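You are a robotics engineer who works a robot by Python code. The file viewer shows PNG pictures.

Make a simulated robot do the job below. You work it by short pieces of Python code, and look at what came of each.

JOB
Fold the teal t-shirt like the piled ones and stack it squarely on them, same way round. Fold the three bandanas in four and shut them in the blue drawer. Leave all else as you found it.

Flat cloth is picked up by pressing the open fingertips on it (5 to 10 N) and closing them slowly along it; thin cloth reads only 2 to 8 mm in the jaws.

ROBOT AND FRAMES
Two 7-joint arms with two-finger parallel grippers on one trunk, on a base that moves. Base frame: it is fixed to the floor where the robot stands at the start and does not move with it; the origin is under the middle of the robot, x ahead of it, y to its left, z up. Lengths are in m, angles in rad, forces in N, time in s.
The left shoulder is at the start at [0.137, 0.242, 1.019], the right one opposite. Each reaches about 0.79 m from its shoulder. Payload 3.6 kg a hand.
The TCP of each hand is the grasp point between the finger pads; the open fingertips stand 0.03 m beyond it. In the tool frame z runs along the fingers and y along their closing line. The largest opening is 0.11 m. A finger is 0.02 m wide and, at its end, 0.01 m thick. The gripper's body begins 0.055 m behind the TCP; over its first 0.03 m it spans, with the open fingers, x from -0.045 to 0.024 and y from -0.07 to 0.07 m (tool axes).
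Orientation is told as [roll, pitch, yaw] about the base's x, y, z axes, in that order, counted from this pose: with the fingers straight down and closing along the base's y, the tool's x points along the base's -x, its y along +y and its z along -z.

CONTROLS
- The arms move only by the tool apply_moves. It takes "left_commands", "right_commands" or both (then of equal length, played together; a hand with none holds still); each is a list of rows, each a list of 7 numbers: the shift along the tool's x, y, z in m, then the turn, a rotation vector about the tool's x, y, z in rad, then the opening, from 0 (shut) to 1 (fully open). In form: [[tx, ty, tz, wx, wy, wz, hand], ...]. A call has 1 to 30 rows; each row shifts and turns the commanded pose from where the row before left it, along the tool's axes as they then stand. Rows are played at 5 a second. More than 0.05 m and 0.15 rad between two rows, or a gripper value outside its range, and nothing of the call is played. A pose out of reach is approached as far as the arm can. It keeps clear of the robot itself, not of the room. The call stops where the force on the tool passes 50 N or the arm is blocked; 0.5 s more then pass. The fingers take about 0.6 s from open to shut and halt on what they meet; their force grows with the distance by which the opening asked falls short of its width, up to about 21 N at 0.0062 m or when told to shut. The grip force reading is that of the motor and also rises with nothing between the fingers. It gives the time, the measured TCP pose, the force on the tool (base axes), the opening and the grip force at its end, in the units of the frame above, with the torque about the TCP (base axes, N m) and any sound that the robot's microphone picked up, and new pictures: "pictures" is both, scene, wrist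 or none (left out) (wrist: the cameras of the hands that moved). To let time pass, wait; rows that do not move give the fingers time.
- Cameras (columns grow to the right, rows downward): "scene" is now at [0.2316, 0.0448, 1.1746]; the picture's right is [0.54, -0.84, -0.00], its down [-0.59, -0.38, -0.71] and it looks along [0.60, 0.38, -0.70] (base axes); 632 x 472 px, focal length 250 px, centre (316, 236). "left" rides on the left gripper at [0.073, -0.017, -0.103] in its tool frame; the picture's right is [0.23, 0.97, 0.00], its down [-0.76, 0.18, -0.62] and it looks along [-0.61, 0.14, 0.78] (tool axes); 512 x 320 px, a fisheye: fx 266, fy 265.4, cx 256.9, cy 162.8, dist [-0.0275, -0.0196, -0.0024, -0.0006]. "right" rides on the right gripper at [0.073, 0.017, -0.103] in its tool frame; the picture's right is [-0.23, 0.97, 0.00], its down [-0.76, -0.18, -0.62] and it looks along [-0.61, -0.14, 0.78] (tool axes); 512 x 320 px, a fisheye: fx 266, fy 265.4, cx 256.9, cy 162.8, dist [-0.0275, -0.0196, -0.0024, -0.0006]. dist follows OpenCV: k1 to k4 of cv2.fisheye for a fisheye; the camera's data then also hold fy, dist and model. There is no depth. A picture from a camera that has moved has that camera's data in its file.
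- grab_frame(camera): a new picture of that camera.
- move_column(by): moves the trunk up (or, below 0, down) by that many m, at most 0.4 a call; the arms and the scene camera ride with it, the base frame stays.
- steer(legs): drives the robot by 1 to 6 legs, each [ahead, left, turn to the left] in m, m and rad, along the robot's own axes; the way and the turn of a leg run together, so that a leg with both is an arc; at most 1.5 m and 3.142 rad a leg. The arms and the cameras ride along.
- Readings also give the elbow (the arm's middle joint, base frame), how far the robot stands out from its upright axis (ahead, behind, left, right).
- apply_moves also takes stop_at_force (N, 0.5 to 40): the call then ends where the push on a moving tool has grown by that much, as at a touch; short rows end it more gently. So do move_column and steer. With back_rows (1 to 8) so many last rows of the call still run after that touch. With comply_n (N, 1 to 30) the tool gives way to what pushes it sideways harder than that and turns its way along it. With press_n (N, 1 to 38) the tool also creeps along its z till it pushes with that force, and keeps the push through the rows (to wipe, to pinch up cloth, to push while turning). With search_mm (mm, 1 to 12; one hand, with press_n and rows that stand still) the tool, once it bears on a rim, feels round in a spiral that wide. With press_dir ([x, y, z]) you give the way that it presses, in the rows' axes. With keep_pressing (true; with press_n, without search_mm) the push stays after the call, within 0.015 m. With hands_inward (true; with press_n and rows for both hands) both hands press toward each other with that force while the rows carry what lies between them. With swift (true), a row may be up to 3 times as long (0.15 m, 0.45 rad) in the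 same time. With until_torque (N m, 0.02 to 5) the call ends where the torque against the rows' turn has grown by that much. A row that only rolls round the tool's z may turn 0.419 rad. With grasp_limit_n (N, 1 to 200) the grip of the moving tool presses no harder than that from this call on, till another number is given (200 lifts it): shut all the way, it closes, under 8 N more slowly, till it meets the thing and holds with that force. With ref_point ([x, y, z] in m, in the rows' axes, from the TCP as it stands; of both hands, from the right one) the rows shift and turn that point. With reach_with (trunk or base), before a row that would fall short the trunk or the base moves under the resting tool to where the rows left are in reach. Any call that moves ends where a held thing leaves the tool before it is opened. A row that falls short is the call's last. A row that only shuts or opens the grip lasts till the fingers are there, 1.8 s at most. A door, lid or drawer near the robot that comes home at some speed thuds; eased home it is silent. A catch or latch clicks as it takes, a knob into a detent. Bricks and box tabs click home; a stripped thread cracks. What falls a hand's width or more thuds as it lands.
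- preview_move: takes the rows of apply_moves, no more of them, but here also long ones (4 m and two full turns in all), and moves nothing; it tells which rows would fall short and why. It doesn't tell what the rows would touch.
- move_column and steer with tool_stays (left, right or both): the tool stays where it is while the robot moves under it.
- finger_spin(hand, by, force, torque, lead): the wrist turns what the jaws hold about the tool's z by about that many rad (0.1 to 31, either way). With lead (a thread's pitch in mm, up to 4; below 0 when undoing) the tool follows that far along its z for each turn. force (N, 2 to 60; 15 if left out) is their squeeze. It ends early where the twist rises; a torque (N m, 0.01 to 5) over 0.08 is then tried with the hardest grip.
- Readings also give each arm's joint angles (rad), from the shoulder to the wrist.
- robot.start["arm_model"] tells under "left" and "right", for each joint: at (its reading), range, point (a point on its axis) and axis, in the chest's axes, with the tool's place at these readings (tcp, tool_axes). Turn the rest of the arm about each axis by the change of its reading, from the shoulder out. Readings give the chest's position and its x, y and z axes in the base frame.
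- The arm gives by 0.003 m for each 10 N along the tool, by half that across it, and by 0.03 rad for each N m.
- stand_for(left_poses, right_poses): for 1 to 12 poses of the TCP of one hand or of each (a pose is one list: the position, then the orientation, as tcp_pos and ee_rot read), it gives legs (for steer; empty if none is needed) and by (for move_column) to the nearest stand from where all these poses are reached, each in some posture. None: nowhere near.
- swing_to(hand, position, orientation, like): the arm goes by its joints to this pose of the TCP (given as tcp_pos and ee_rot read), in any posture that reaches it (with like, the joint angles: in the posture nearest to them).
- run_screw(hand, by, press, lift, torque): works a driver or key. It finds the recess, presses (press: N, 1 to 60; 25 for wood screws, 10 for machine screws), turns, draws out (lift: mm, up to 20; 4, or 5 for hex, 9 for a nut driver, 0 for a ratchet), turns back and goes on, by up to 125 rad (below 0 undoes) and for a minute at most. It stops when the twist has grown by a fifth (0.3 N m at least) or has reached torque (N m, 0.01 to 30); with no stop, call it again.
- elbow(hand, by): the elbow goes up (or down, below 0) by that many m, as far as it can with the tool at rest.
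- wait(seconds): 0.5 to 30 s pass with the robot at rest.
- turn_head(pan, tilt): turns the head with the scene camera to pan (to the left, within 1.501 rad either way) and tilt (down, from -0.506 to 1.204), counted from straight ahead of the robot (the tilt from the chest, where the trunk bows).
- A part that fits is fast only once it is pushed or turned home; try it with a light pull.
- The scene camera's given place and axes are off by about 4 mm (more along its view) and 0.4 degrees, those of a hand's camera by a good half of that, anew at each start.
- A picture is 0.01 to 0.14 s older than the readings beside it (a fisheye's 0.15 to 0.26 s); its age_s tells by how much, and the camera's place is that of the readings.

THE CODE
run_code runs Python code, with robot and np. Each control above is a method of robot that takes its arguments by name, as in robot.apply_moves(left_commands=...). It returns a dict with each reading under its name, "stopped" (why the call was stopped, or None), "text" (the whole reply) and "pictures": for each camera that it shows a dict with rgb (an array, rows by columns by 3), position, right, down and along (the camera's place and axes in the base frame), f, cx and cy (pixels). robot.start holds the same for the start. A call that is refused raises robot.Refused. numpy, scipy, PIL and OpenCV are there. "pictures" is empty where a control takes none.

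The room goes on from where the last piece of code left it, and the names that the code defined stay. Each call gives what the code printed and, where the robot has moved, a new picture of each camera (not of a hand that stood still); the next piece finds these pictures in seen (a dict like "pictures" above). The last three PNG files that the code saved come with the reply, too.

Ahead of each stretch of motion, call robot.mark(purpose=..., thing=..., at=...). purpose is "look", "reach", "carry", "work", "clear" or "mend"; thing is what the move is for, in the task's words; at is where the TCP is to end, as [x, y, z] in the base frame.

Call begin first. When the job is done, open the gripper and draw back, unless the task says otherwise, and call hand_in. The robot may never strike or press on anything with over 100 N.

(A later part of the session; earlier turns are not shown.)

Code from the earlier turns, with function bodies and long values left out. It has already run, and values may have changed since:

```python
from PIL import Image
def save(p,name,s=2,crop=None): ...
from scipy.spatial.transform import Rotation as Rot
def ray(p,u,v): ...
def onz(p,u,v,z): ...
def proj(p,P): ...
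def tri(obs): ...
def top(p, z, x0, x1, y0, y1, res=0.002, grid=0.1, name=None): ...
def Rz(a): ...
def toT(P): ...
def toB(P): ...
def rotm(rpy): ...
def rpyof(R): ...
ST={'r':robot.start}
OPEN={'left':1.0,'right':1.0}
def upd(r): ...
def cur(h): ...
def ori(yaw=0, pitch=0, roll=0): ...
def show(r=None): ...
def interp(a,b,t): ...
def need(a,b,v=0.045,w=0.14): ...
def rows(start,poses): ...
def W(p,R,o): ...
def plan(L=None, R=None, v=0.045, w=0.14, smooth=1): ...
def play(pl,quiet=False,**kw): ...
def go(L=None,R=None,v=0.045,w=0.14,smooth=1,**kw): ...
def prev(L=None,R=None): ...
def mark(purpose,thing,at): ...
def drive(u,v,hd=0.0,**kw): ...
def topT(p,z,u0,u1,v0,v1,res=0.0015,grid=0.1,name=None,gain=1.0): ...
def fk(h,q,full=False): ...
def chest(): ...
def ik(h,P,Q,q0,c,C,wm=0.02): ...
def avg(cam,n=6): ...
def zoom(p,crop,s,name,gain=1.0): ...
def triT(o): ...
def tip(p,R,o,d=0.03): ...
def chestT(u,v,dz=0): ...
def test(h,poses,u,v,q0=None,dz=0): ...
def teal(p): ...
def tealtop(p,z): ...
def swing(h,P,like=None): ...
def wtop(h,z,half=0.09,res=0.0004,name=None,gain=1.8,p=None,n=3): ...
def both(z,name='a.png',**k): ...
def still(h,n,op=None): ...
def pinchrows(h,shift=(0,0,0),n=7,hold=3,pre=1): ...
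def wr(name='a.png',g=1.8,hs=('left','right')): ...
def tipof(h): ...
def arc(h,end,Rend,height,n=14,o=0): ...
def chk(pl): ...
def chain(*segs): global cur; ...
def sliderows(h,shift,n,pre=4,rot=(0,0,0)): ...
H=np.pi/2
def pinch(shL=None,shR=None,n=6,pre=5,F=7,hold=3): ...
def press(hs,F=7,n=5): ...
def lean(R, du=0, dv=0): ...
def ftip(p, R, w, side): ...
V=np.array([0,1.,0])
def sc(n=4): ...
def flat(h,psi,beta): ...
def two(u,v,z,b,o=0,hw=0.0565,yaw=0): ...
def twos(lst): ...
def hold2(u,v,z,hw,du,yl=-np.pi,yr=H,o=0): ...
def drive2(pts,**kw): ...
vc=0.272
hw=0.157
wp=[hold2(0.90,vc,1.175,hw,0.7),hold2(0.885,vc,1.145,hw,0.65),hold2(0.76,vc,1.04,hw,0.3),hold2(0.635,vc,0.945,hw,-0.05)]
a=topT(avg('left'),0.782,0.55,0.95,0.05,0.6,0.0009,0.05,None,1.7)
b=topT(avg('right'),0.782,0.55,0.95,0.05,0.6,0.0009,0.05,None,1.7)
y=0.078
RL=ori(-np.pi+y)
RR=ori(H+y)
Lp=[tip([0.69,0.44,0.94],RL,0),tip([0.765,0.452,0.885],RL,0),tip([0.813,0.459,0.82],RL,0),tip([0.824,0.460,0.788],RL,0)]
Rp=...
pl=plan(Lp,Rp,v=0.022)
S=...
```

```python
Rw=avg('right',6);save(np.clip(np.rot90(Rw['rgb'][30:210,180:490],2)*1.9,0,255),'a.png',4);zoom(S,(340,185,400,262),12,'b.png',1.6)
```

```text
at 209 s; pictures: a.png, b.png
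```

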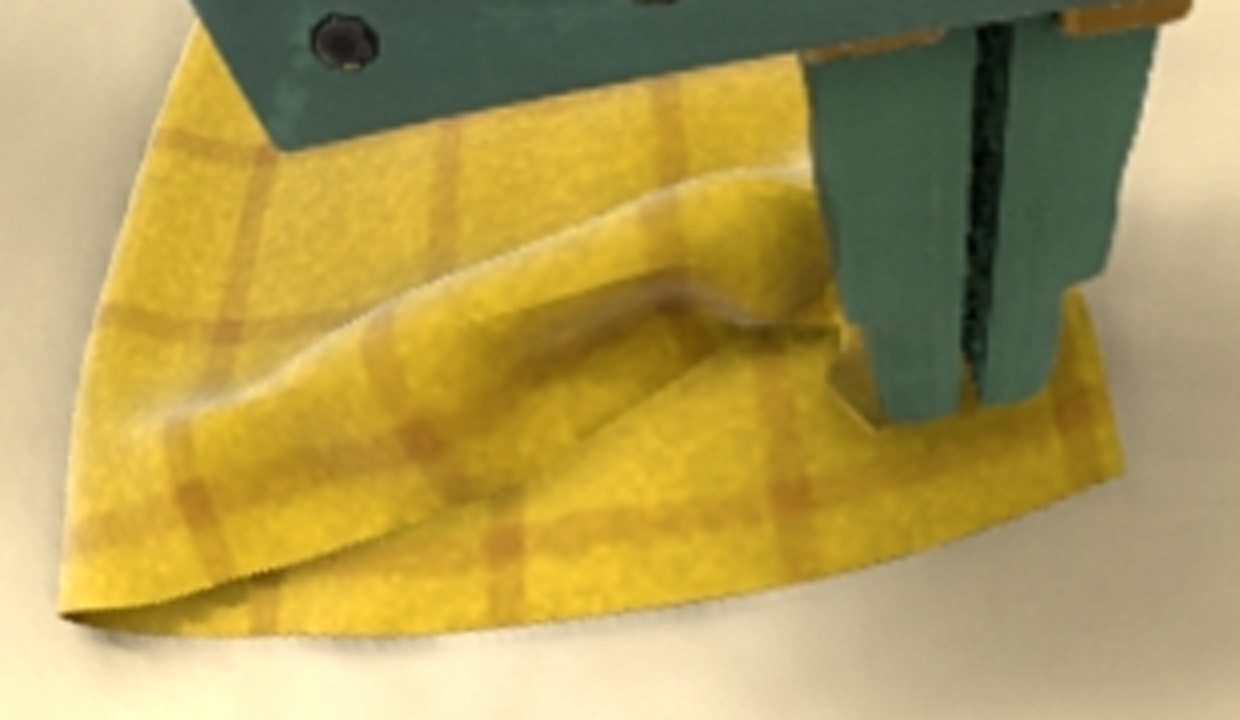

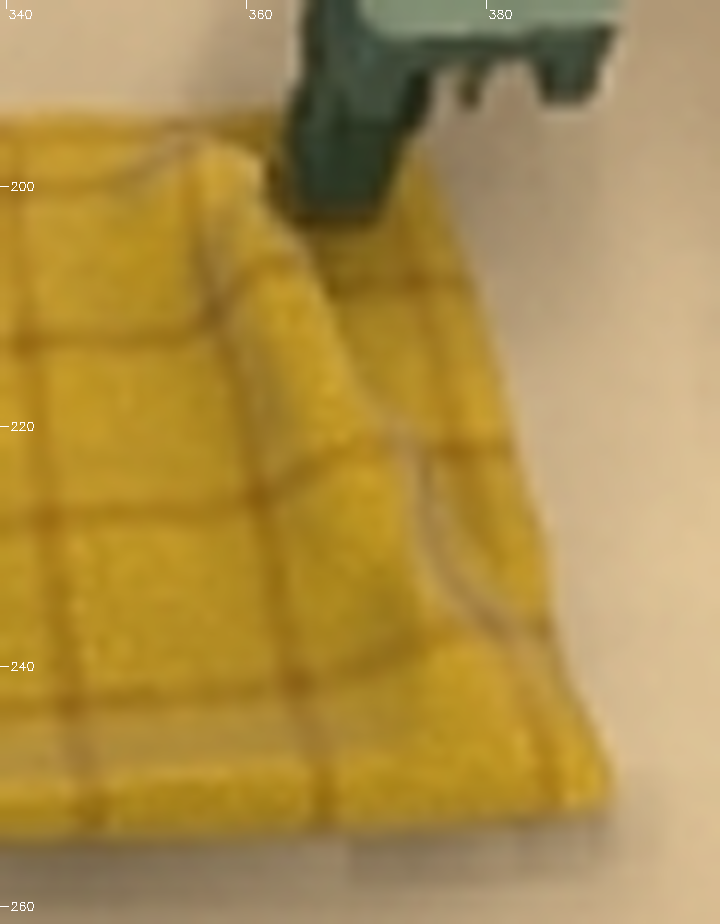

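```python
go([tip([0.829,0.460,0.787],RL,0)],[tip([0.852,0.128,0.790],RR,0)],v=0.01)
S=sc();topT(S,0.784,0.55,0.95,0.05,0.6,0.0005,0.05,'b.png',1.5);wr()
```

```text
left T [0.8282 0.4589 0.8174] rpy [ 0.003  0.    -3.064] F [-0.2 -2.8  0.2] w 0.0022 gf 4.2 elb [0.6  0.64 1.04] q [1.232, 0.435, -1.264, 1.25, 1.693, -1.815, -1.733]
right T [0.852  0.1279 0.8206] rpy [ 0.002 -0.007  1.645] F [0.1 3.  0.1] w 0.0018 gf 3.0 elb [ 0.62 -0.04  1.08] q [1.421, 0.375, -1.559, 1.086, 1.843, -1.606, -0.438]
t 209.8 stopped None | base T [0.2603 0.2946] -0.003 chest [0.319  0.2909 1.175 ] trunk [-0.287, 0.476]
   ["left joints allow a turn about the tool's z of: [1.222, -4.712]", "right joints allow a turn about the tool's z of: [3.491, -2.618]"]
at 210 s; pictures: scene, right, left, b.png, a.png
```

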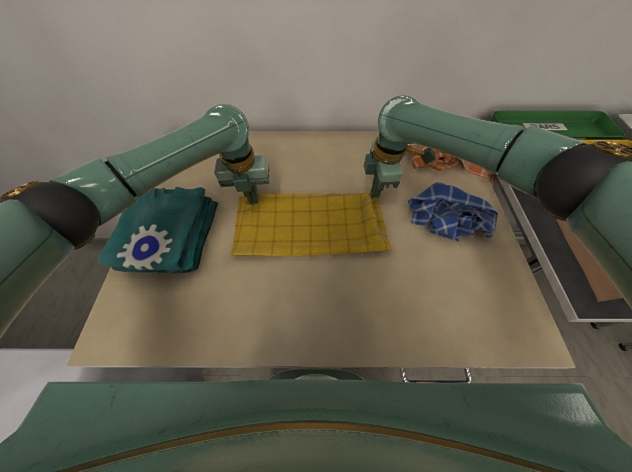

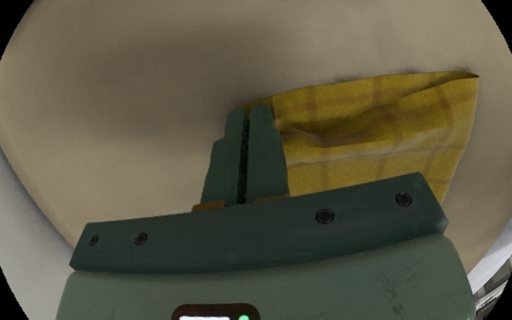

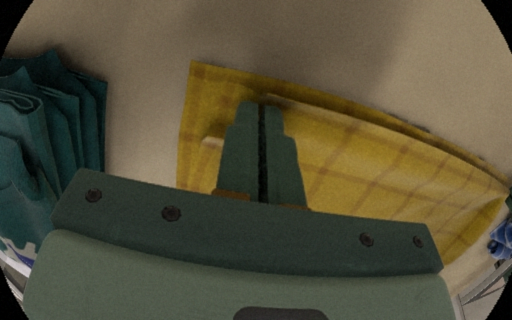

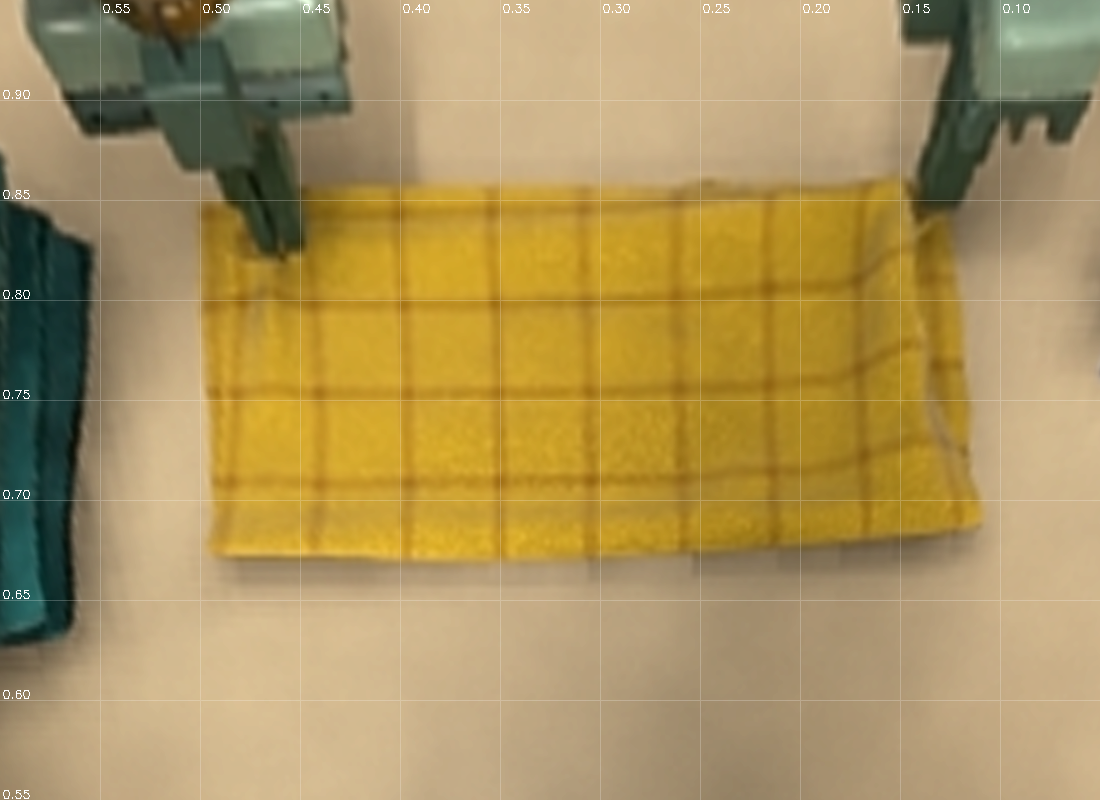

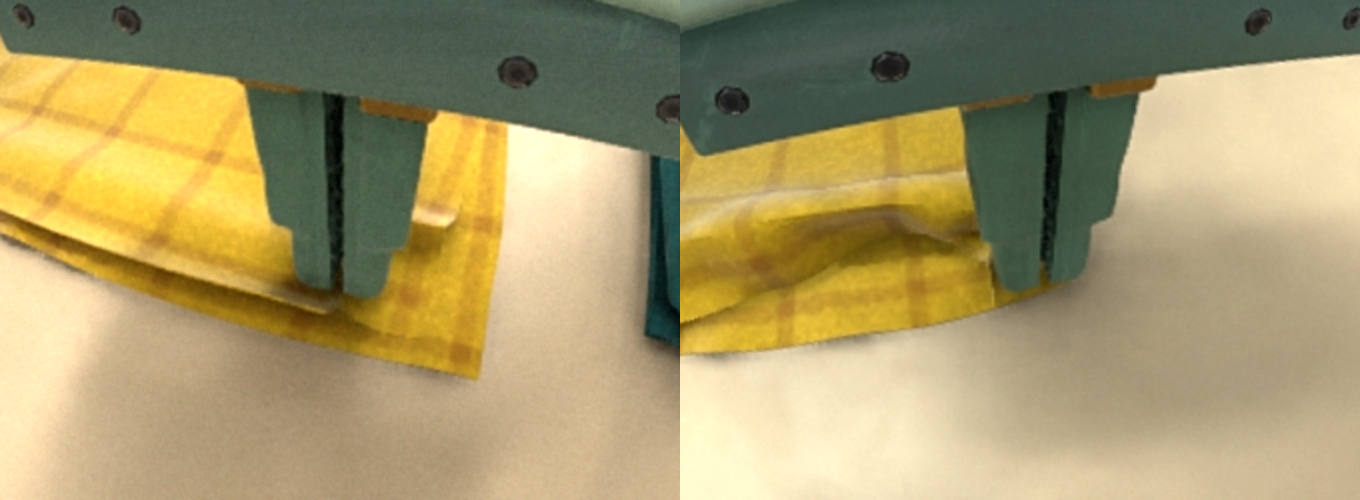

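```python
Lp=[tip([0.829,0.459,0.7845],RL,0.08),tip([0.830,0.470,0.7838],RL,0.22),tip([0.831,0.480,0.7838],RL,0.25)]
Rp=[tip([0.852,0.133,0.788],RR,0.1),tip([0.853,0.130,0.787],RR,0.2),tip([0.853,0.115,0.787],RR,0.2)]
Lq=[tip([0.825,0.482,0.83],RL,0.25),tip([0.74,0.45,0.88],ori(-1.7),0.25)]
Rq=[tip([0.853,0.11,0.83],RR,0.25),tip([0.85,0.08,0.87],ori(2.9),0.25)]
pl=chain((Lp,Rp,0.006),(Lq,Rq,0.04))
if chk(pl):
    mark('clear','yellow bandana',Lq[-1][0]);play(pl)
    S=sc();topT(S,0.784,0.55,0.95,0.05,0.6,0.0005,0.05,'b.png',1.5);wr()
```

```text
every row is in reach
left T [0.7393 0.4505 0.91  ] rpy [ 0.002  0.002 -1.698] F [-0.2 -0.2 -0.4] w 0.0272 gf 0.0 elb [0.59 0.7  1.11] q [1.48, 0.663, -1.475, 1.822, 1.974, -1.901, 0.065]
right T [0.8499 0.0802 0.9002] rpy [0.002 0.002 2.9  ] F [0.2 0.4 0.1] w 0.0278 gf 0.0 elb [ 0.61 -0.09  1.11] q [1.482, 0.538, -1.41, 1.267, 1.948, -1.864, -1.593]
t 214.1 stopped None | base T [0.2603 0.2946] -0.003 chest [0.3192 0.2908 1.1742] trunk [-0.287, 0.476]
   ["left joints allow a turn about the tool's z of: [3.491, -3.316]", "right joints allow a turn about the tool's z of: [5.061, -1.396]"]
at 214 s; pictures: scene, right, left, b.png, a.png
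```

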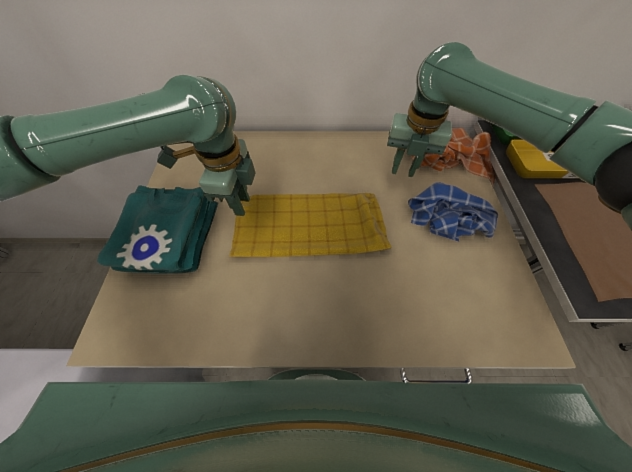

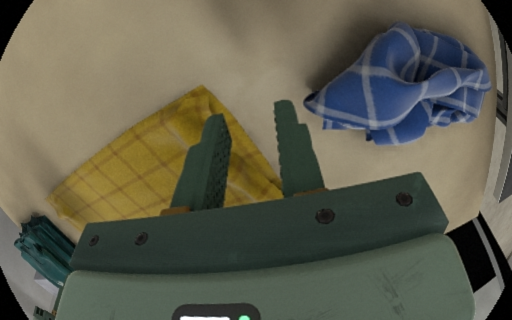

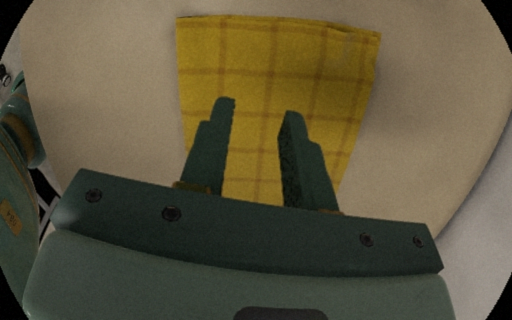

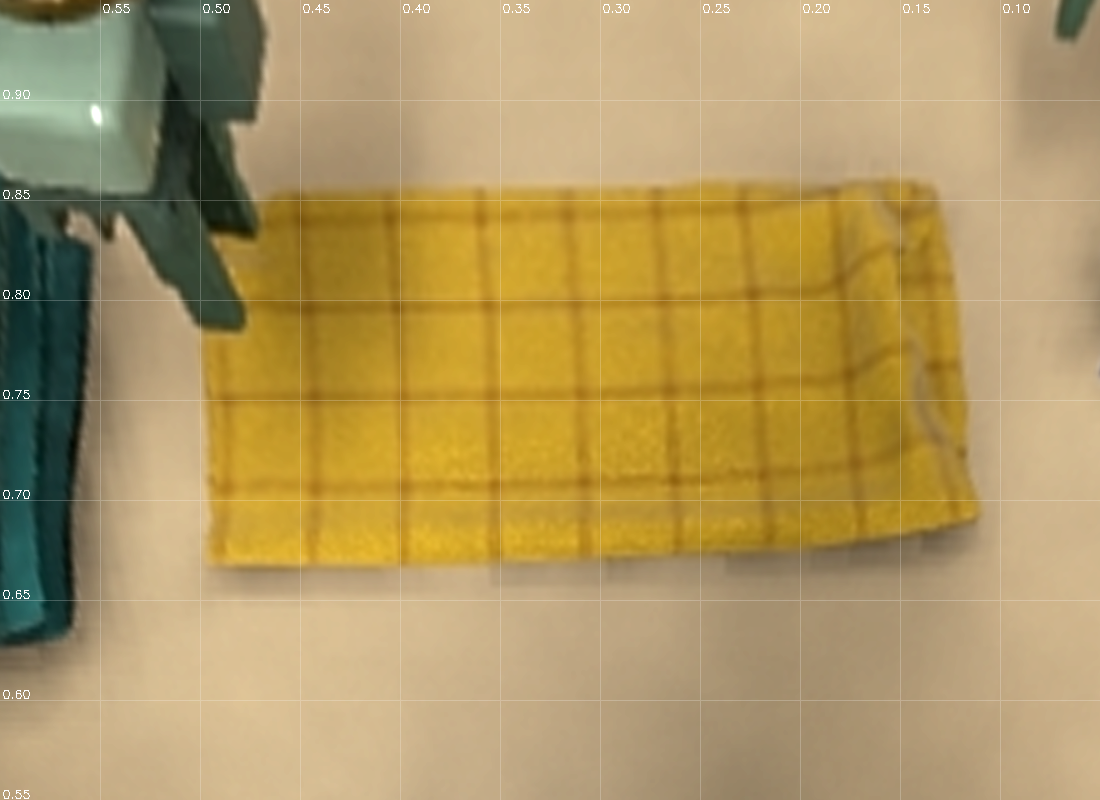

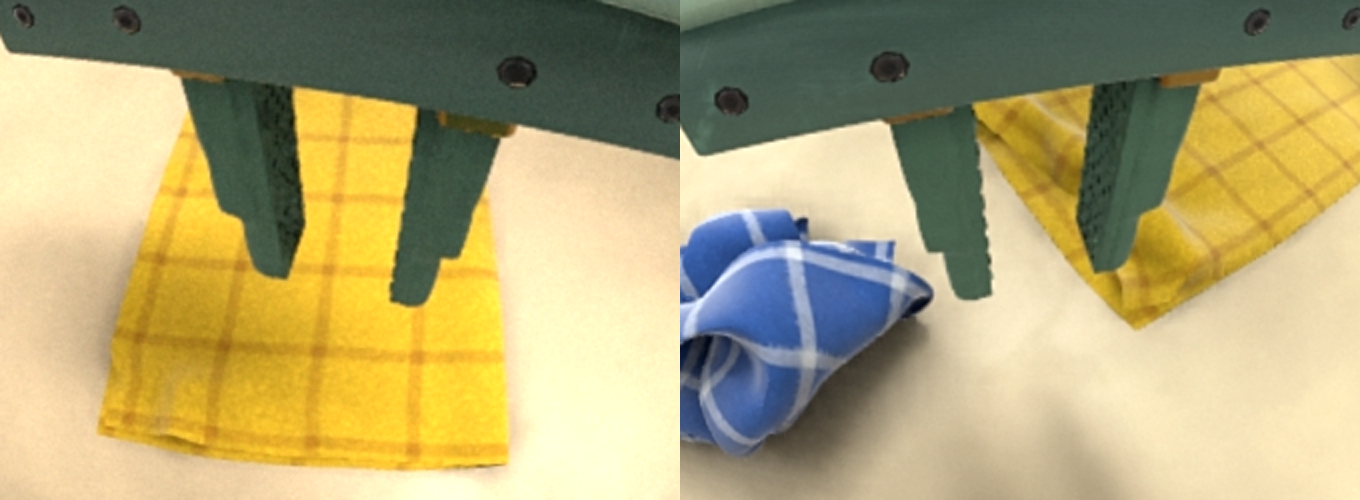

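```python
w=0.028;y=0.11
RL=lean(ori(y),0.1);RR=lean(ori(np.pi+y),0.0)
Lp=[tip([0.70,0.27,0.85],lean(ori(-0.4),0.1),w/0.11),ftip([0.712,0.165,0.80],RL,w,-V),ftip([0.712,0.158,0.7865],RL,w,-V)]
Rp=[tip([0.845,0.17,0.84],RR,w/0.11),ftip([0.838,0.195,0.80],RR,w,-V),ftip([0.838,0.188,0.7855],RR,w,-V)]
Lb=[ftip([0.706,0.119,0.786],RL,w,-V)];Rb=[ftip([0.840,0.138,0.785],RR,w,-V)]
pl=chain((Lp,Rp,0.04),(Lb,Rb,0.012))
if chk(pl):
    mark('reach','yellow bandana',Lb[-1][0]);play(pl);both(0.783,'b.png',gain=1.7);wr()
```

```text
every row is in reach
left T [0.7018 0.1383 0.8149] rpy [-0.007 -0.101  0.111] F [-0.1 -0.2  0.1] w 0.0272 gf 0.1 elb [0.61 0.41 1.07] q [1.395, -0.311, -1.738, 1.044, 1.696, -1.613, 2.021]
right T [0.8379 0.1557 0.8148] rpy [ 0.002  0.002 -3.028] F [0.3 0.4 0.1] w 0.0277 gf 0.1 elb [ 0.62 -0.03  1.05] q [1.318, 0.337, -1.398, 1.143, 1.731, -1.728, -1.932]
t 218.9 stopped None | base T [0.2603 0.2946] -0.003 chest [0.3192 0.2907 1.1742] trunk [-0.287, 0.476]
   ["left joints allow a turn about the tool's z of: [4.887, -1.047]", "right joints allow a turn about the tool's z of: [5.061, -1.047]"]
at 219 s; pictures: scene, right, left, b.png, a.png
```

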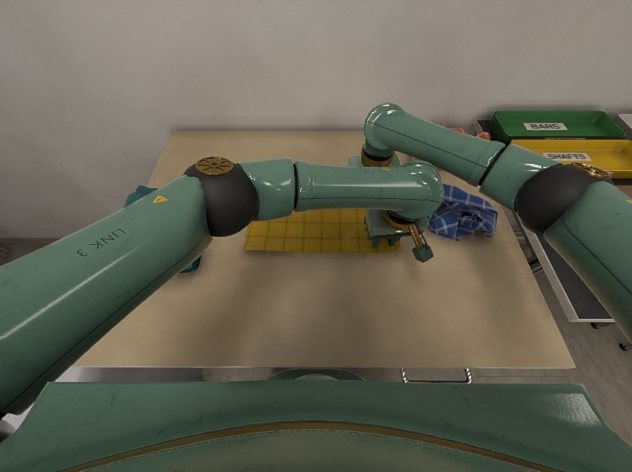

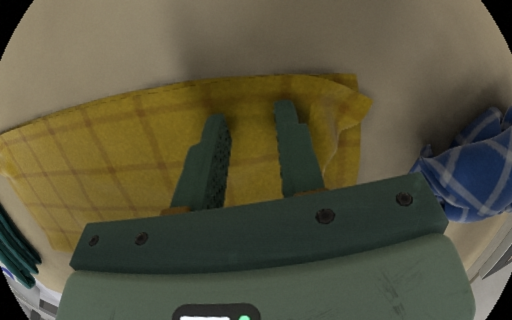

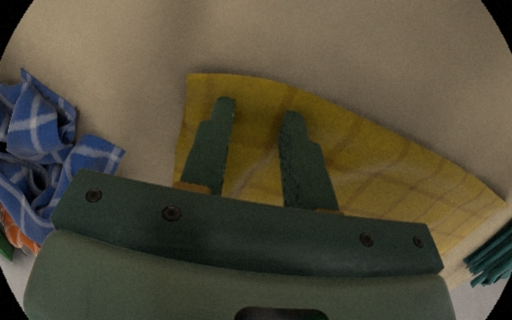

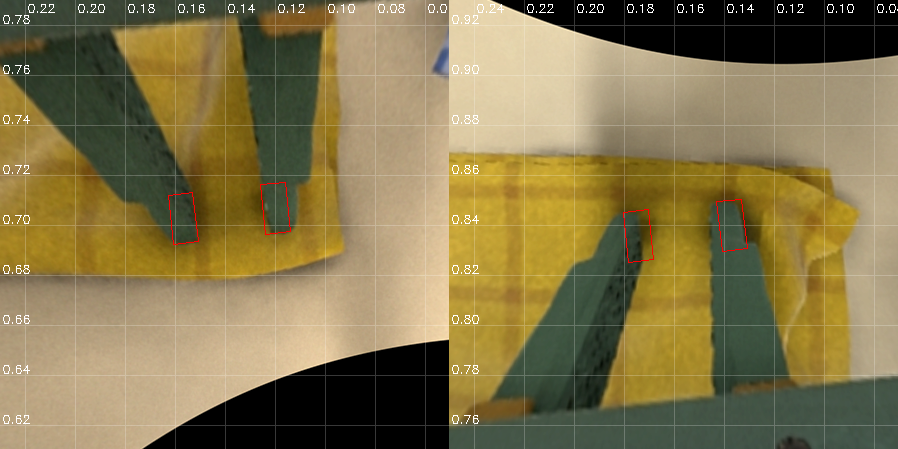

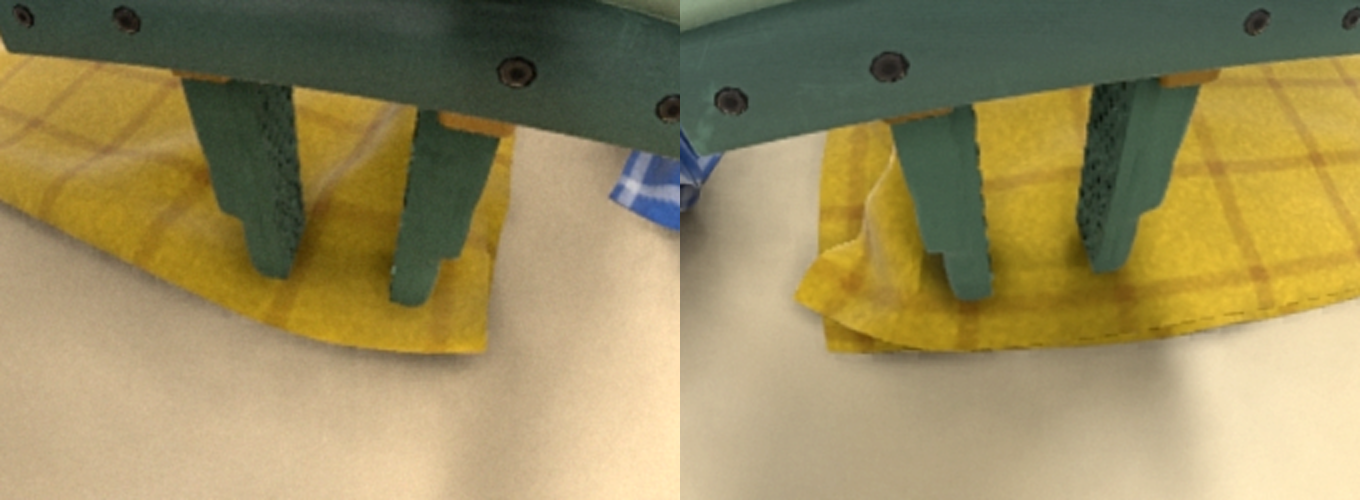

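```python
y=0.06;RL=lean(ori(y),0.1);RR=ori(np.pi+y)
a=tipof('left');b=tipof('right')
Lp=[tip(a+[0,0,0.012],RL,w/0.11),ftip([0.704,0.103,0.796],RL,w,-V),ftip([0.704,0.102,0.785],RL,w,-V)]
Rp=[tip(b+[0,0,0.014],RR,w/0.11),ftip([0.846,0.110,0.799],RR,w,-V),ftip([0.846,0.109,0.785],RR,w,-V)]
pl=plan(Lp,Rp,v=0.012)
if chk(pl):
    play(pl,quiet=True);r=press(['left','right'],7,4)
    mark('work','yellow bandana',cur('left')[0])
    if min(r['left_force'][2],r['right_force'][2])>4:
        pinch((0,0.008,0),(0,0.008,0),n=5,pre=0);wr()
```

```text
every row is in reach
{'left': (array([0.7029, 0.1208, 0.7812]), 8.2), 'right': (array([0.8449, 0.1283, 0.7814]), 7.4)}
left T [0.6996 0.1277 0.8108] rpy [-0.009 -0.1    0.06 ] F [ 0.2 -1.4  5.2] w 0.0022 gf 21.2 elb [0.6  0.4  1.07] q [1.372, -0.349, -1.73, 0.984, 1.681, -1.602, 1.946]
right T [0.8446 0.1367 0.8115] rpy [-0.002  0.007 -3.081] F [ 1.1 -1.1  8. ] w 0.0 gf 2.4 elb [ 0.62 -0.04  1.06] q [1.325, 0.363, -1.41, 1.114, 1.735, -1.689, -1.944]
t 223.2 stopped None | base T [0.2603 0.2946] -0.003 chest [0.3185 0.2906 1.1742] trunk [-0.287, 0.476]
   ["left joints allow a turn about the tool's z of: [4.887, -1.047]", "right joints allow a turn about the tool's z of: [5.061, -1.047]"]
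at 223 s; pictures: scene, right, left, a.png
```

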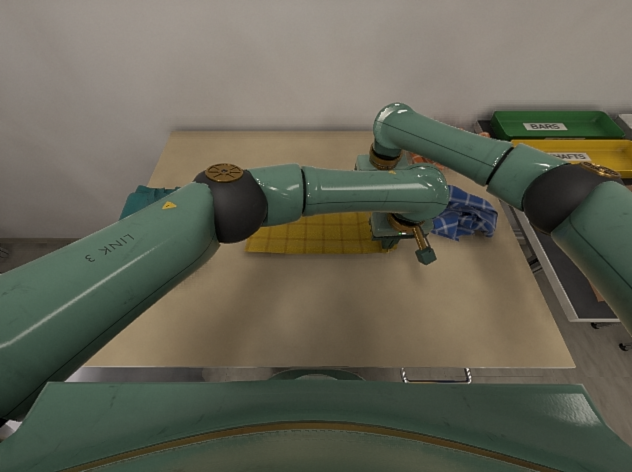

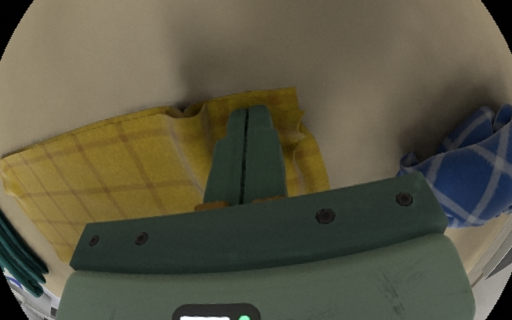

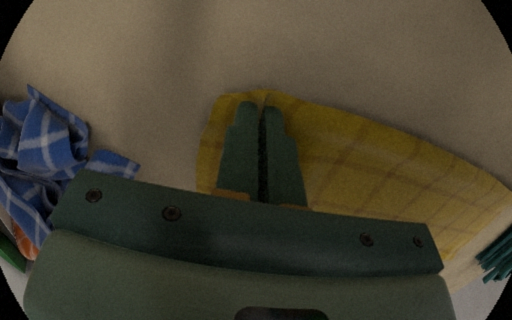

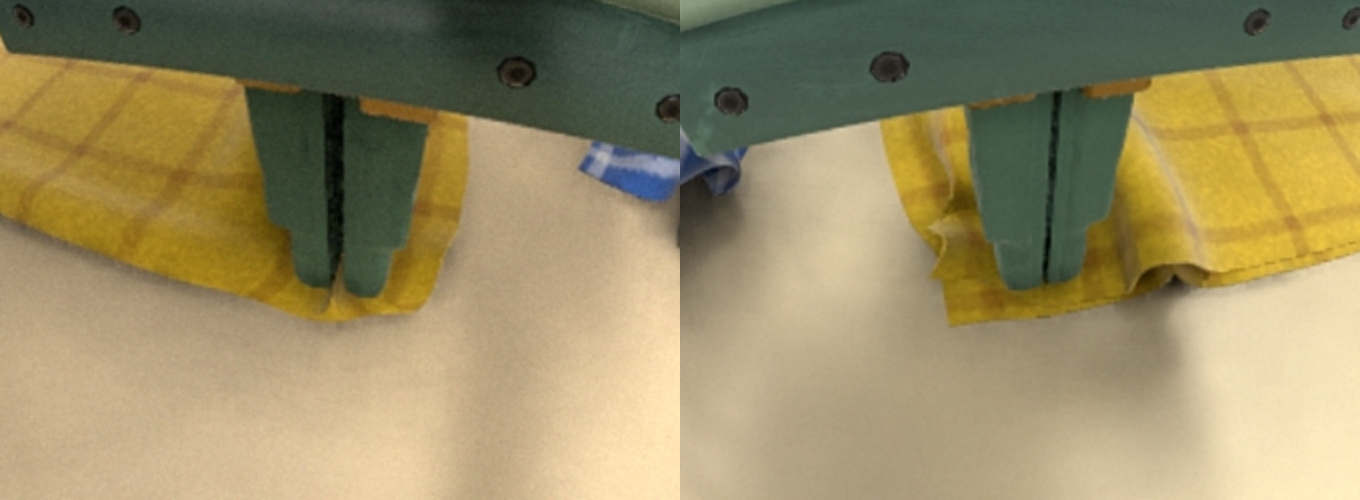

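```python
mark('mend','yellow bandana',cur('right')[0])
P,R,_=cur('right');d=R.T@np.array([0,-0.009,0])/4
rw=[[float(d[0]),float(d[1]),float(d[2]),0,0,0,(i+1)/4*w/0.11] for i in range(4)]+[[0,0,0,0,0,0,w/0.11]]
upd(robot.apply_moves(right_commands=rw,press_n=4));OPEN['right']=w/0.11
w=0.03;RR2=lean(RR,0,-0.04)
b=tipof('right');go(None,[tip(b+[0,0,0.008],RR,w/0.11),ftip([0.848,0.117,0.790],RR2,w,-V),ftip([0.848,0.117,0.7855],RR2,w,-V)],v=0.01,quiet=True)
r=press(['right'],7,4);print('torque',toT(r['right_torque']));wr(hs=('right',));wtop('right',0.783,name='b.png');
```

```text
{'right': (array([0.8471, 0.1359, 0.782 ]), 7.6)}
torque [ 0.1411 -0.0092  0.    ]
at 228 s; pictures: scene, right, a.png, b.png
```

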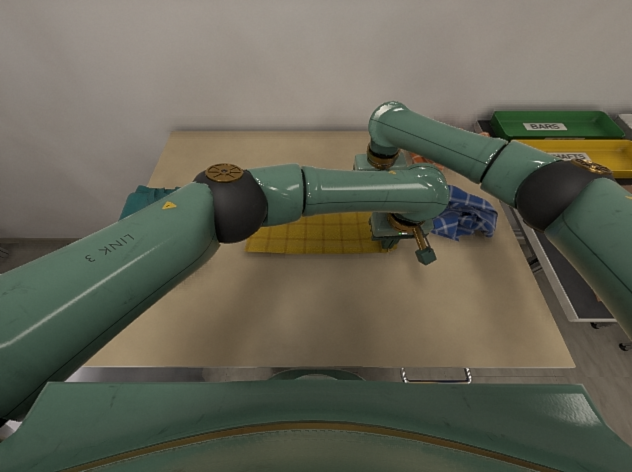

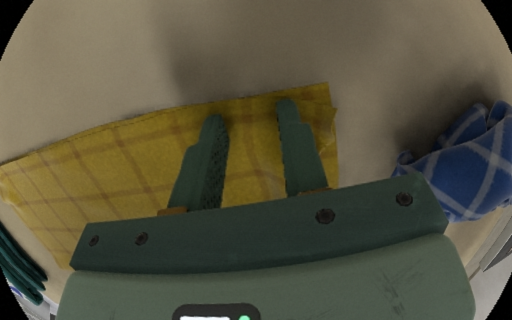

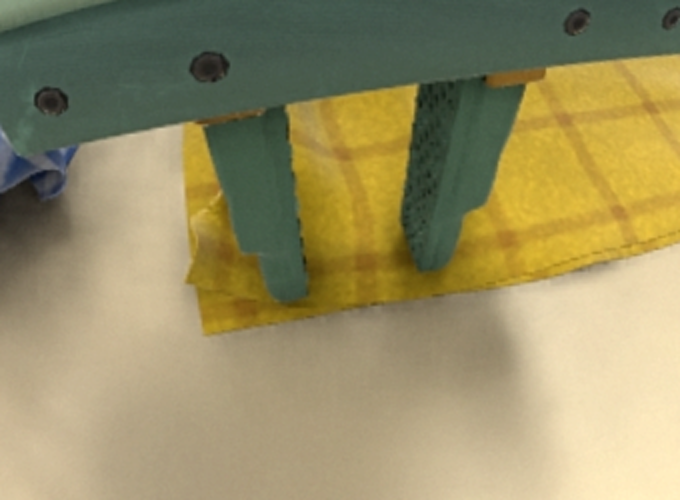

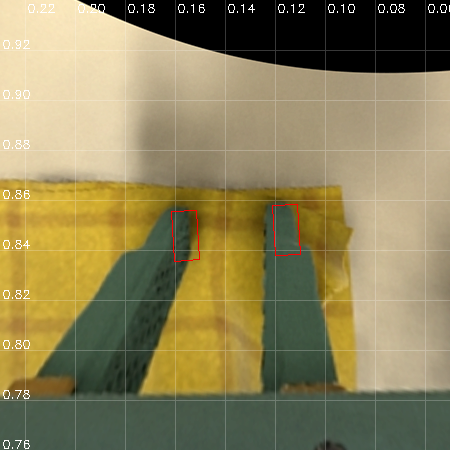

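```python
def lever(h):
    r=ST['r'];P,R,o=cur(h);F=toT(r[h+'_force']);T=toT(r[h+'_torque'])
    T=T-np.cross(R[:,2]*0.03,F)            # about the fingertip centre
    y=R[:,1].copy();y[2]=0;y/=np.linalg.norm(y);ax=np.cross(y,[0,0,1.])
    return float(T@ax/max(F[2],1))/(r[h+'_width']/2+0.005),ax      # +1: all on the +y finger
def level(hs,F=7,step=0.016,tries=3,tol=0.55):
    for k in range(tries):
        lv={h:lever(h) for h in hs};print('levers',{h:round(x[0],2) for h,x in lv.items()})
        if all(abs(x[0])<tol for x in lv.values()): return True
        kw={}
        for h,(l,ax) in lv.items():
            P,R,o=cur(h);a=np.sign(l)*step if abs(l)>=tol else 0
            Q=Rot.from_rotvec(ax*a).as_matrix()@R
            kw[h+'_commands']=rows((P,R,o),[tip(tipof(h),Q,o)])+still(h,2)
        upd(robot.apply_moves(press_n=F,**kw))
    lv={h:lever(h)[0] for h in hs};print('levers',lv);return all(abs(x)<0.8 for x in lv.values())
if level(['right']):
    mark('work','yellow bandana',cur('right')[0]);pinch(None,(0,0.008,0),n=5,pre=0);wr()
```

```text
levers {'right': -1.15}
levers {'right': -0.71}
levers {'right': 0.25}
left T [0.6996 0.1278 0.8108] rpy [-0.007 -0.1    0.06 ] F [ 0.6 -1.   5.3] w 0.0022 gf 21.0 elb [0.6  0.4  1.07] q [1.374, -0.349, -1.731, 0.984, 1.681, -1.602, 1.948]
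right T [0.8467 0.1433 0.8115] rpy [ 0.012 -0.003 -3.083] F [-0.2 -1.4  7.4] w 0.0023 gf 6.9 elb [ 0.62 -0.02  1.06] q [1.328, 0.328, -1.408, 1.07, 1.738, -1.71, -1.937]
t 231.3 stopped None | base T [0.2603 0.2946] -0.003 chest [0.3183 0.2907 1.174 ] trunk [-0.287, 0.476]
   ["right joints allow a turn about the tool's z of: [5.061, -1.047]"]
at 231 s; pictures: scene, right, a.png
```

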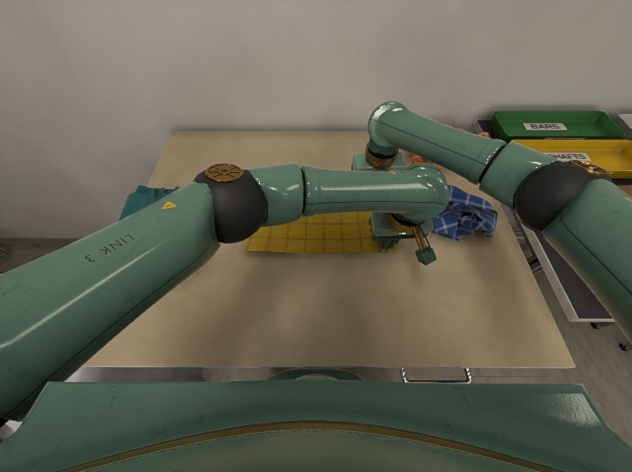

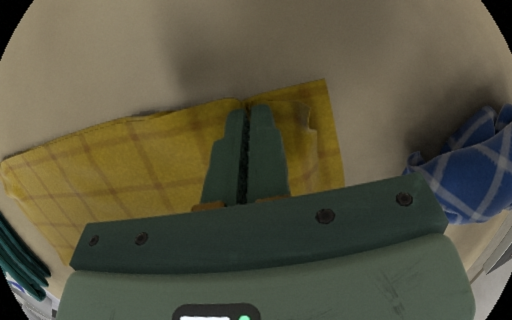

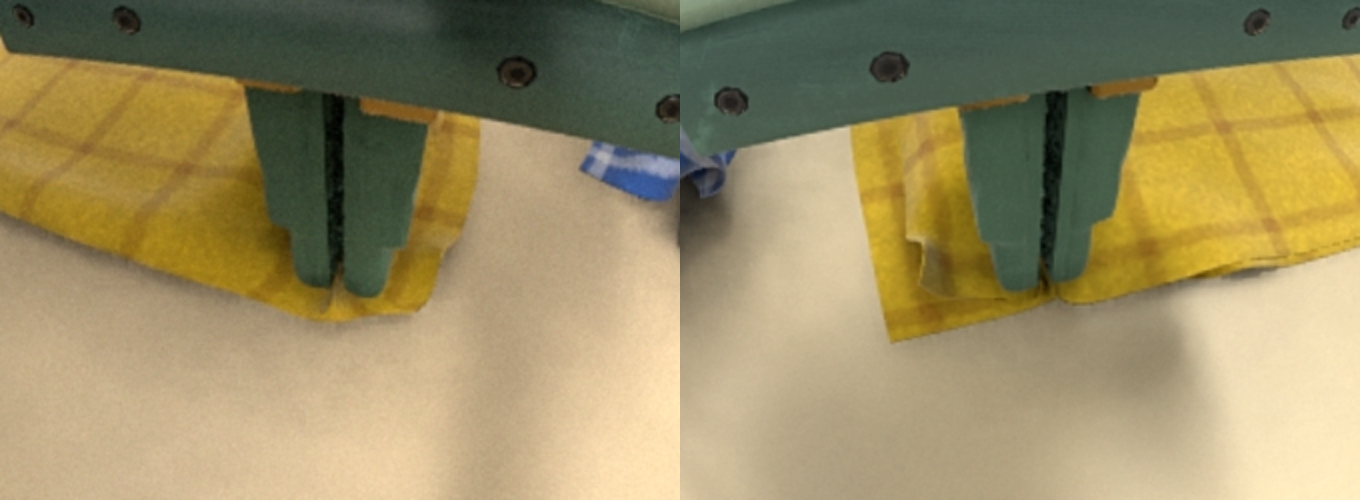

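```python
a=tipof('left');b=tipof('right')
go([tip(a+[0,0.012,0.04],RL,0)],[tip(b+[0,0.012,0.04],RR,0)],v=0.02);wr()
```

```text
left T [0.7007 0.1413 0.8485] rpy [-0.007 -0.1    0.06 ] F [ 0.2 -0.2 -0.3] w 0.0022 gf 20.9 elb [0.62 0.42 1.09] q [1.456, -0.274, -1.695, 1.141, 1.759, -1.688, 2.039]
right T [0.8467 0.1558 0.8484] rpy [ 0.002 -0.007 -3.085] F [0.3 0.4 0. ] w 0.0023 gf 6.9 elb [ 0.63 -0.03  1.07] q [1.386, 0.335, -1.398, 1.136, 1.819, -1.799, -1.85]
t 233.3 stopped None | base T [0.2603 0.2946] -0.003 chest [0.3195 0.2908 1.1741] trunk [-0.287, 0.476]
   ["left joints allow a turn about the tool's z of: [5.061, -1.047]", "right joints allow a turn about the tool's z of: [5.236, -1.047]"]
at 234 s; pictures: scene, right, left, a.png
```

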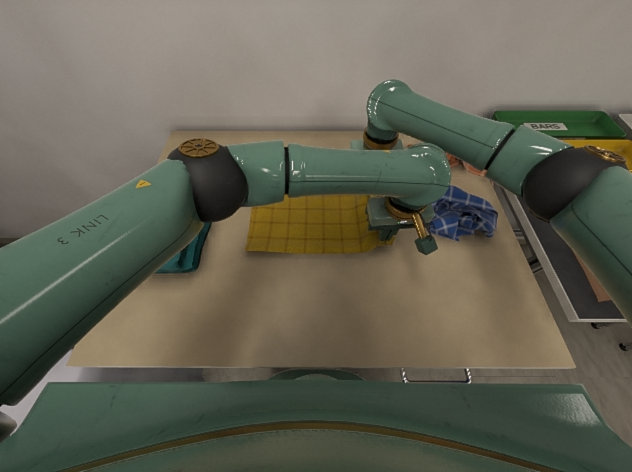

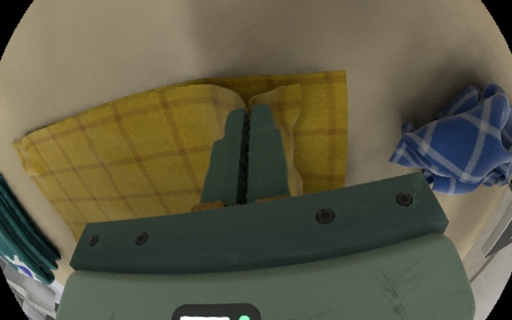

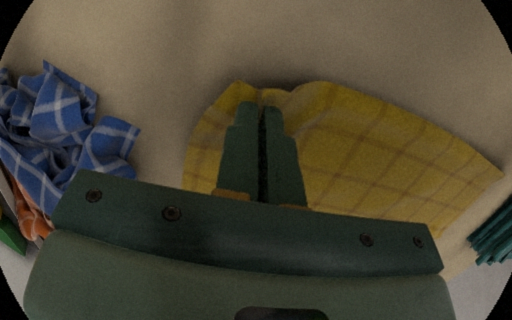

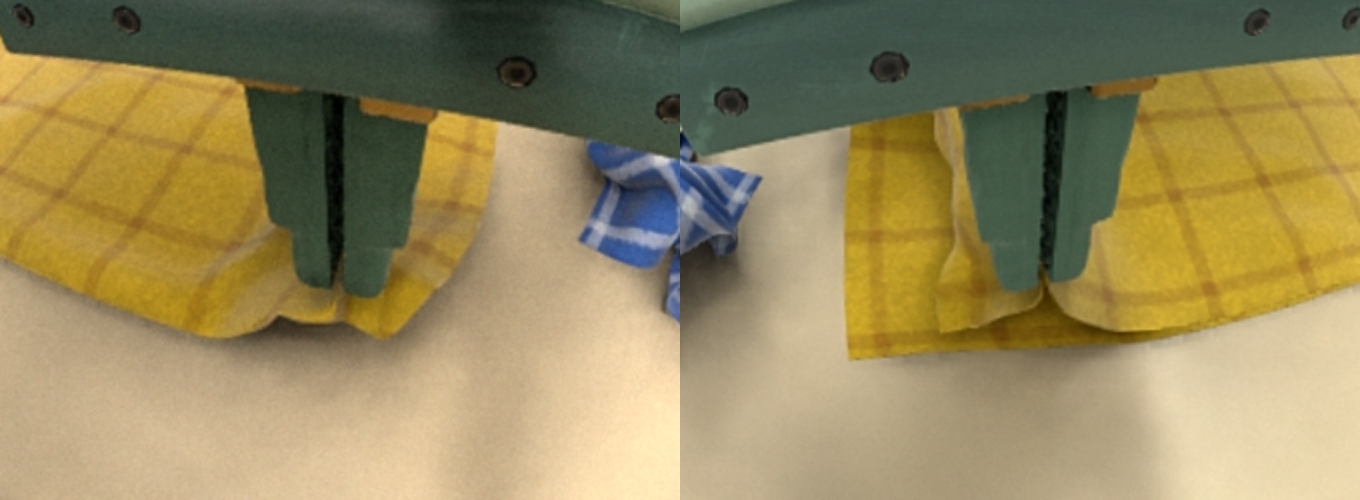

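```python
mark('mend','yellow bandana',[0.847,0.143,0.812])
go([tip([0.7025,0.127,0.786],RL,0)],[tip([0.848,0.141,0.7855],RR,0)],v=0.02,quiet=True)
w=0.046
Rp=[ftip([0.848,0.120,0.784],RR,0.02,-V),ftip([0.848,0.110,0.784],RR,0.032,-V),ftip([0.848,0.108,0.791],RR,w,-V),ftip([0.848,0.109,0.785],RR,w,-V)]
go(None,Rp,v=0.006,quiet=True)
r=press(['right'],9,4);ok=level(['right'],9,0.011);wr(hs=('right',));wtop('right',0.783,name='b.png');
```

```text
{'right': (array([0.8468, 0.1382, 0.7812]), 8.6)}
levers {'right': 0.83}
levers {'right': 0.24}
at 238 s; pictures: scene, right, left, a.png, b.png
```

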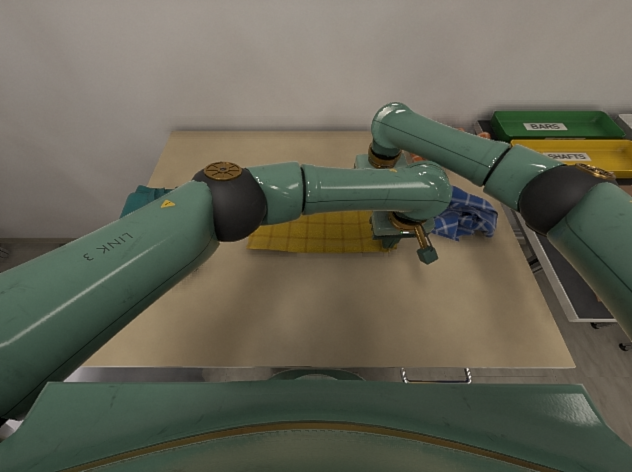

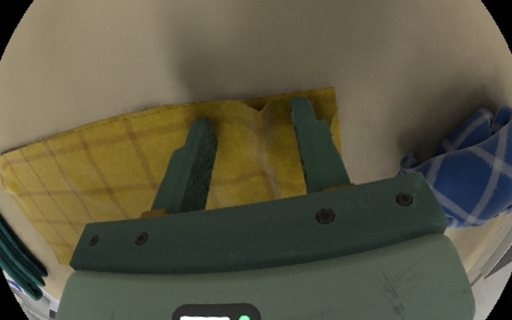

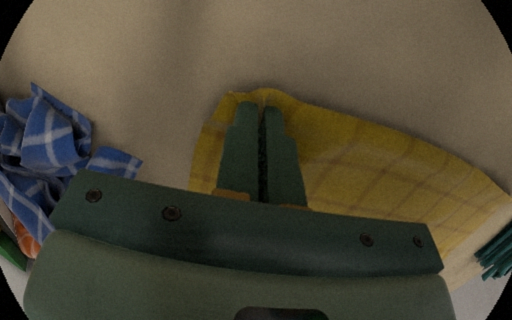

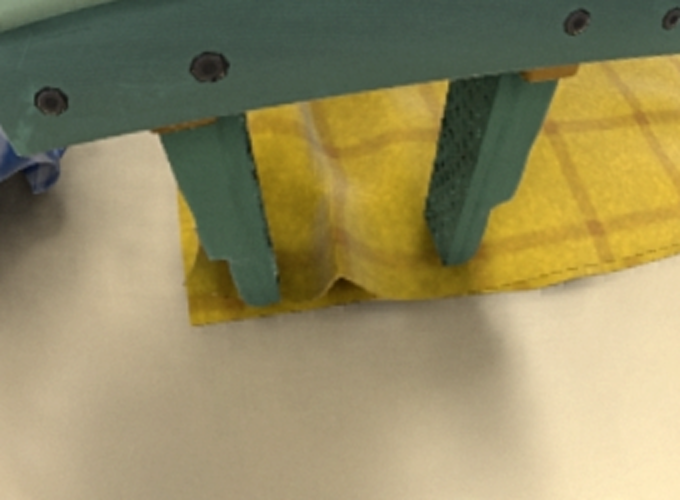

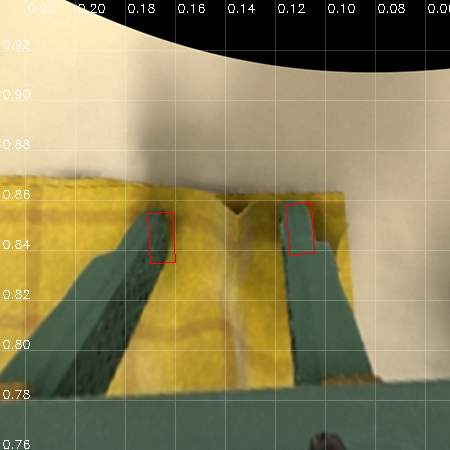

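```python
mark('work','yellow bandana',cur('right')[0]);pinch(None,(0,0.014,0),n=11,pre=0,F=9);wr()
```

```text
left T [0.6988 0.127  0.8158] rpy [-0.005 -0.099  0.06 ] F [0.2 0.1 0.3] w 0.0022 gf 21.6 elb [0.6  0.4  1.07] q [1.379, -0.347, -1.719, 0.997, 1.686, -1.621, 1.96]
right T [0.8473 0.1516 0.8111] rpy [ 0.016  0.005 -3.078] F [-0.6 -1.7  8.1] w 0.0032 gf 8.9 elb [ 0.62 -0.02  1.05] q [1.319, 0.309, -1.393, 1.072, 1.716, -1.719, -1.925]
t 241.4 stopped None | base T [0.2603 0.2946] -0.003 chest [0.3188 0.2908 1.1741] trunk [-0.287, 0.476]
   ["right joints allow a turn about the tool's z of: [5.061, -1.047]"]
at 241 s; pictures: scene, right, a.png
```

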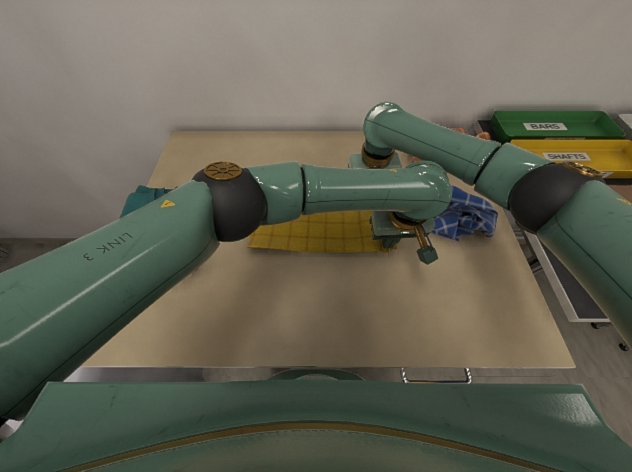

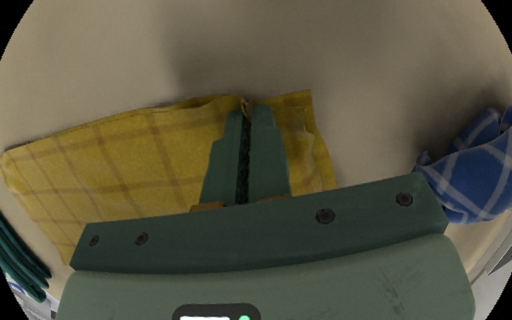

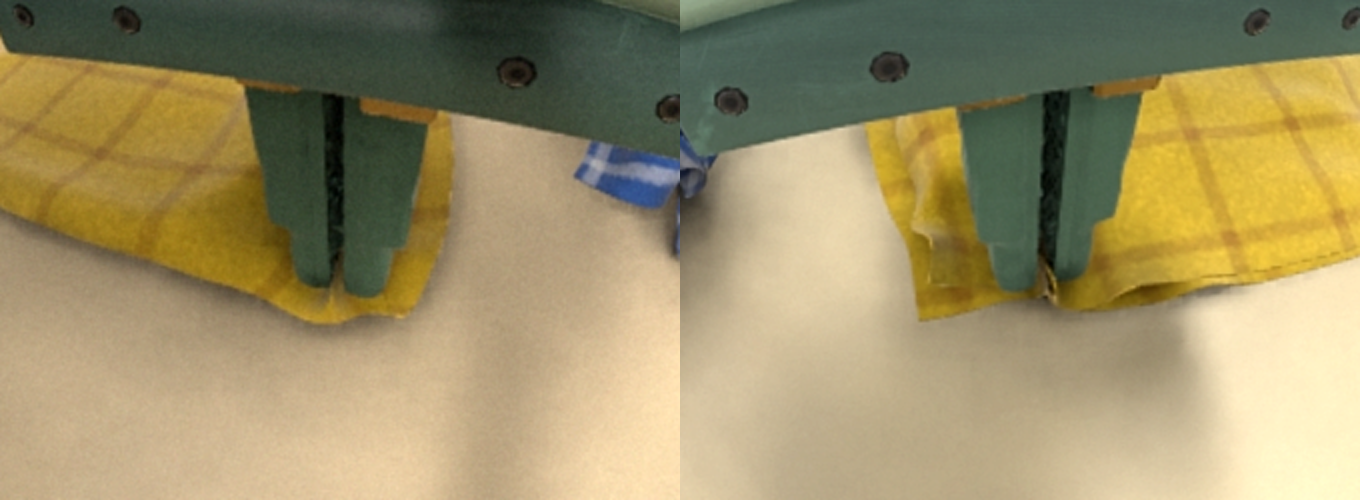

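```python
def strip(c,yaw,du,el,hw=0.0725,dl=0.012,leanL=0.0,o=(0,0)):
    # c: midpoint; yaw: 0 = hands side by side; el: direction of the strip from the hands (0 = away, pi/2 = down, pi = toward me)
    Q=Rz(yaw);lat=Q@V;ax=Q@np.array([np.cos(el),0,-np.sin(el)]);c=np.array(c,float)
    return (tip(c+lat*hw-ax*dl,lean(ori(-H+yaw),du+leanL),o[0]),tip(c-lat*hw+ax*dl,lean(ori(H+yaw),du),o[1]))
a=tipof('left');b=tipof('right');m=(a+b)/2;print(a,b)
wp=[strip([m[0],m[1]+0.02,0.85],H+0.03,0.05,0.7,leanL=0.1),strip([0.77,0.24,0.98],H-0.1,0.2,1.3,leanL=0.1),strip([0.75,0.29,1.09],0.9,0.4,H,leanL=0.05),strip([0.73,0.25,1.15],0.0,0.55,H)]
pl=plan([w_[0] for w_ in wp],[w_[1] for w_ in wp],v=0.035)
if chk(pl):
    mark('carry','yellow bandana',[0.50,-0.02,1.17]);play(pl)
    S=sc();save(np.clip(S['rgb']*1.4,0,255),'b.png',2);wr()
```

```text
[0.7018 0.127  0.7859] [0.8475 0.1511 0.7811]
every row is in reach
left T [0.7134 0.3224 1.1869] rpy [ 0.551 -0.002 -1.57 ] F [-0.1 -0.5  0. ] w 0.002 gf 21.3 elb [0.63 0.6  1.26] q [1.993, 0.3, -1.241, 1.939, 2.313, -2.417, 0.918]
right T [0.7136 0.1752 1.1597] rpy [-0.552 -0.009  1.575] F [ 0.6  0.2 -0.3] w 0.0031 gf 8.5 elb [ 0.57 -0.11  1.3 ] q [2.253, 0.632, -1.595, 2.149, 2.122, -1.866, 0.541]
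t 245.7 stopped None | base T [0.2603 0.2946] -0.003 chest [0.319  0.2906 1.1746] trunk [-0.287, 0.476]
   ["left joints allow a turn about the tool's z of: [4.189, -2.967]", "right joints allow a turn about the tool's z of: [2.967, -4.014]"]
at 247 s; pictures: scene, right, left, b.png, a.png
```

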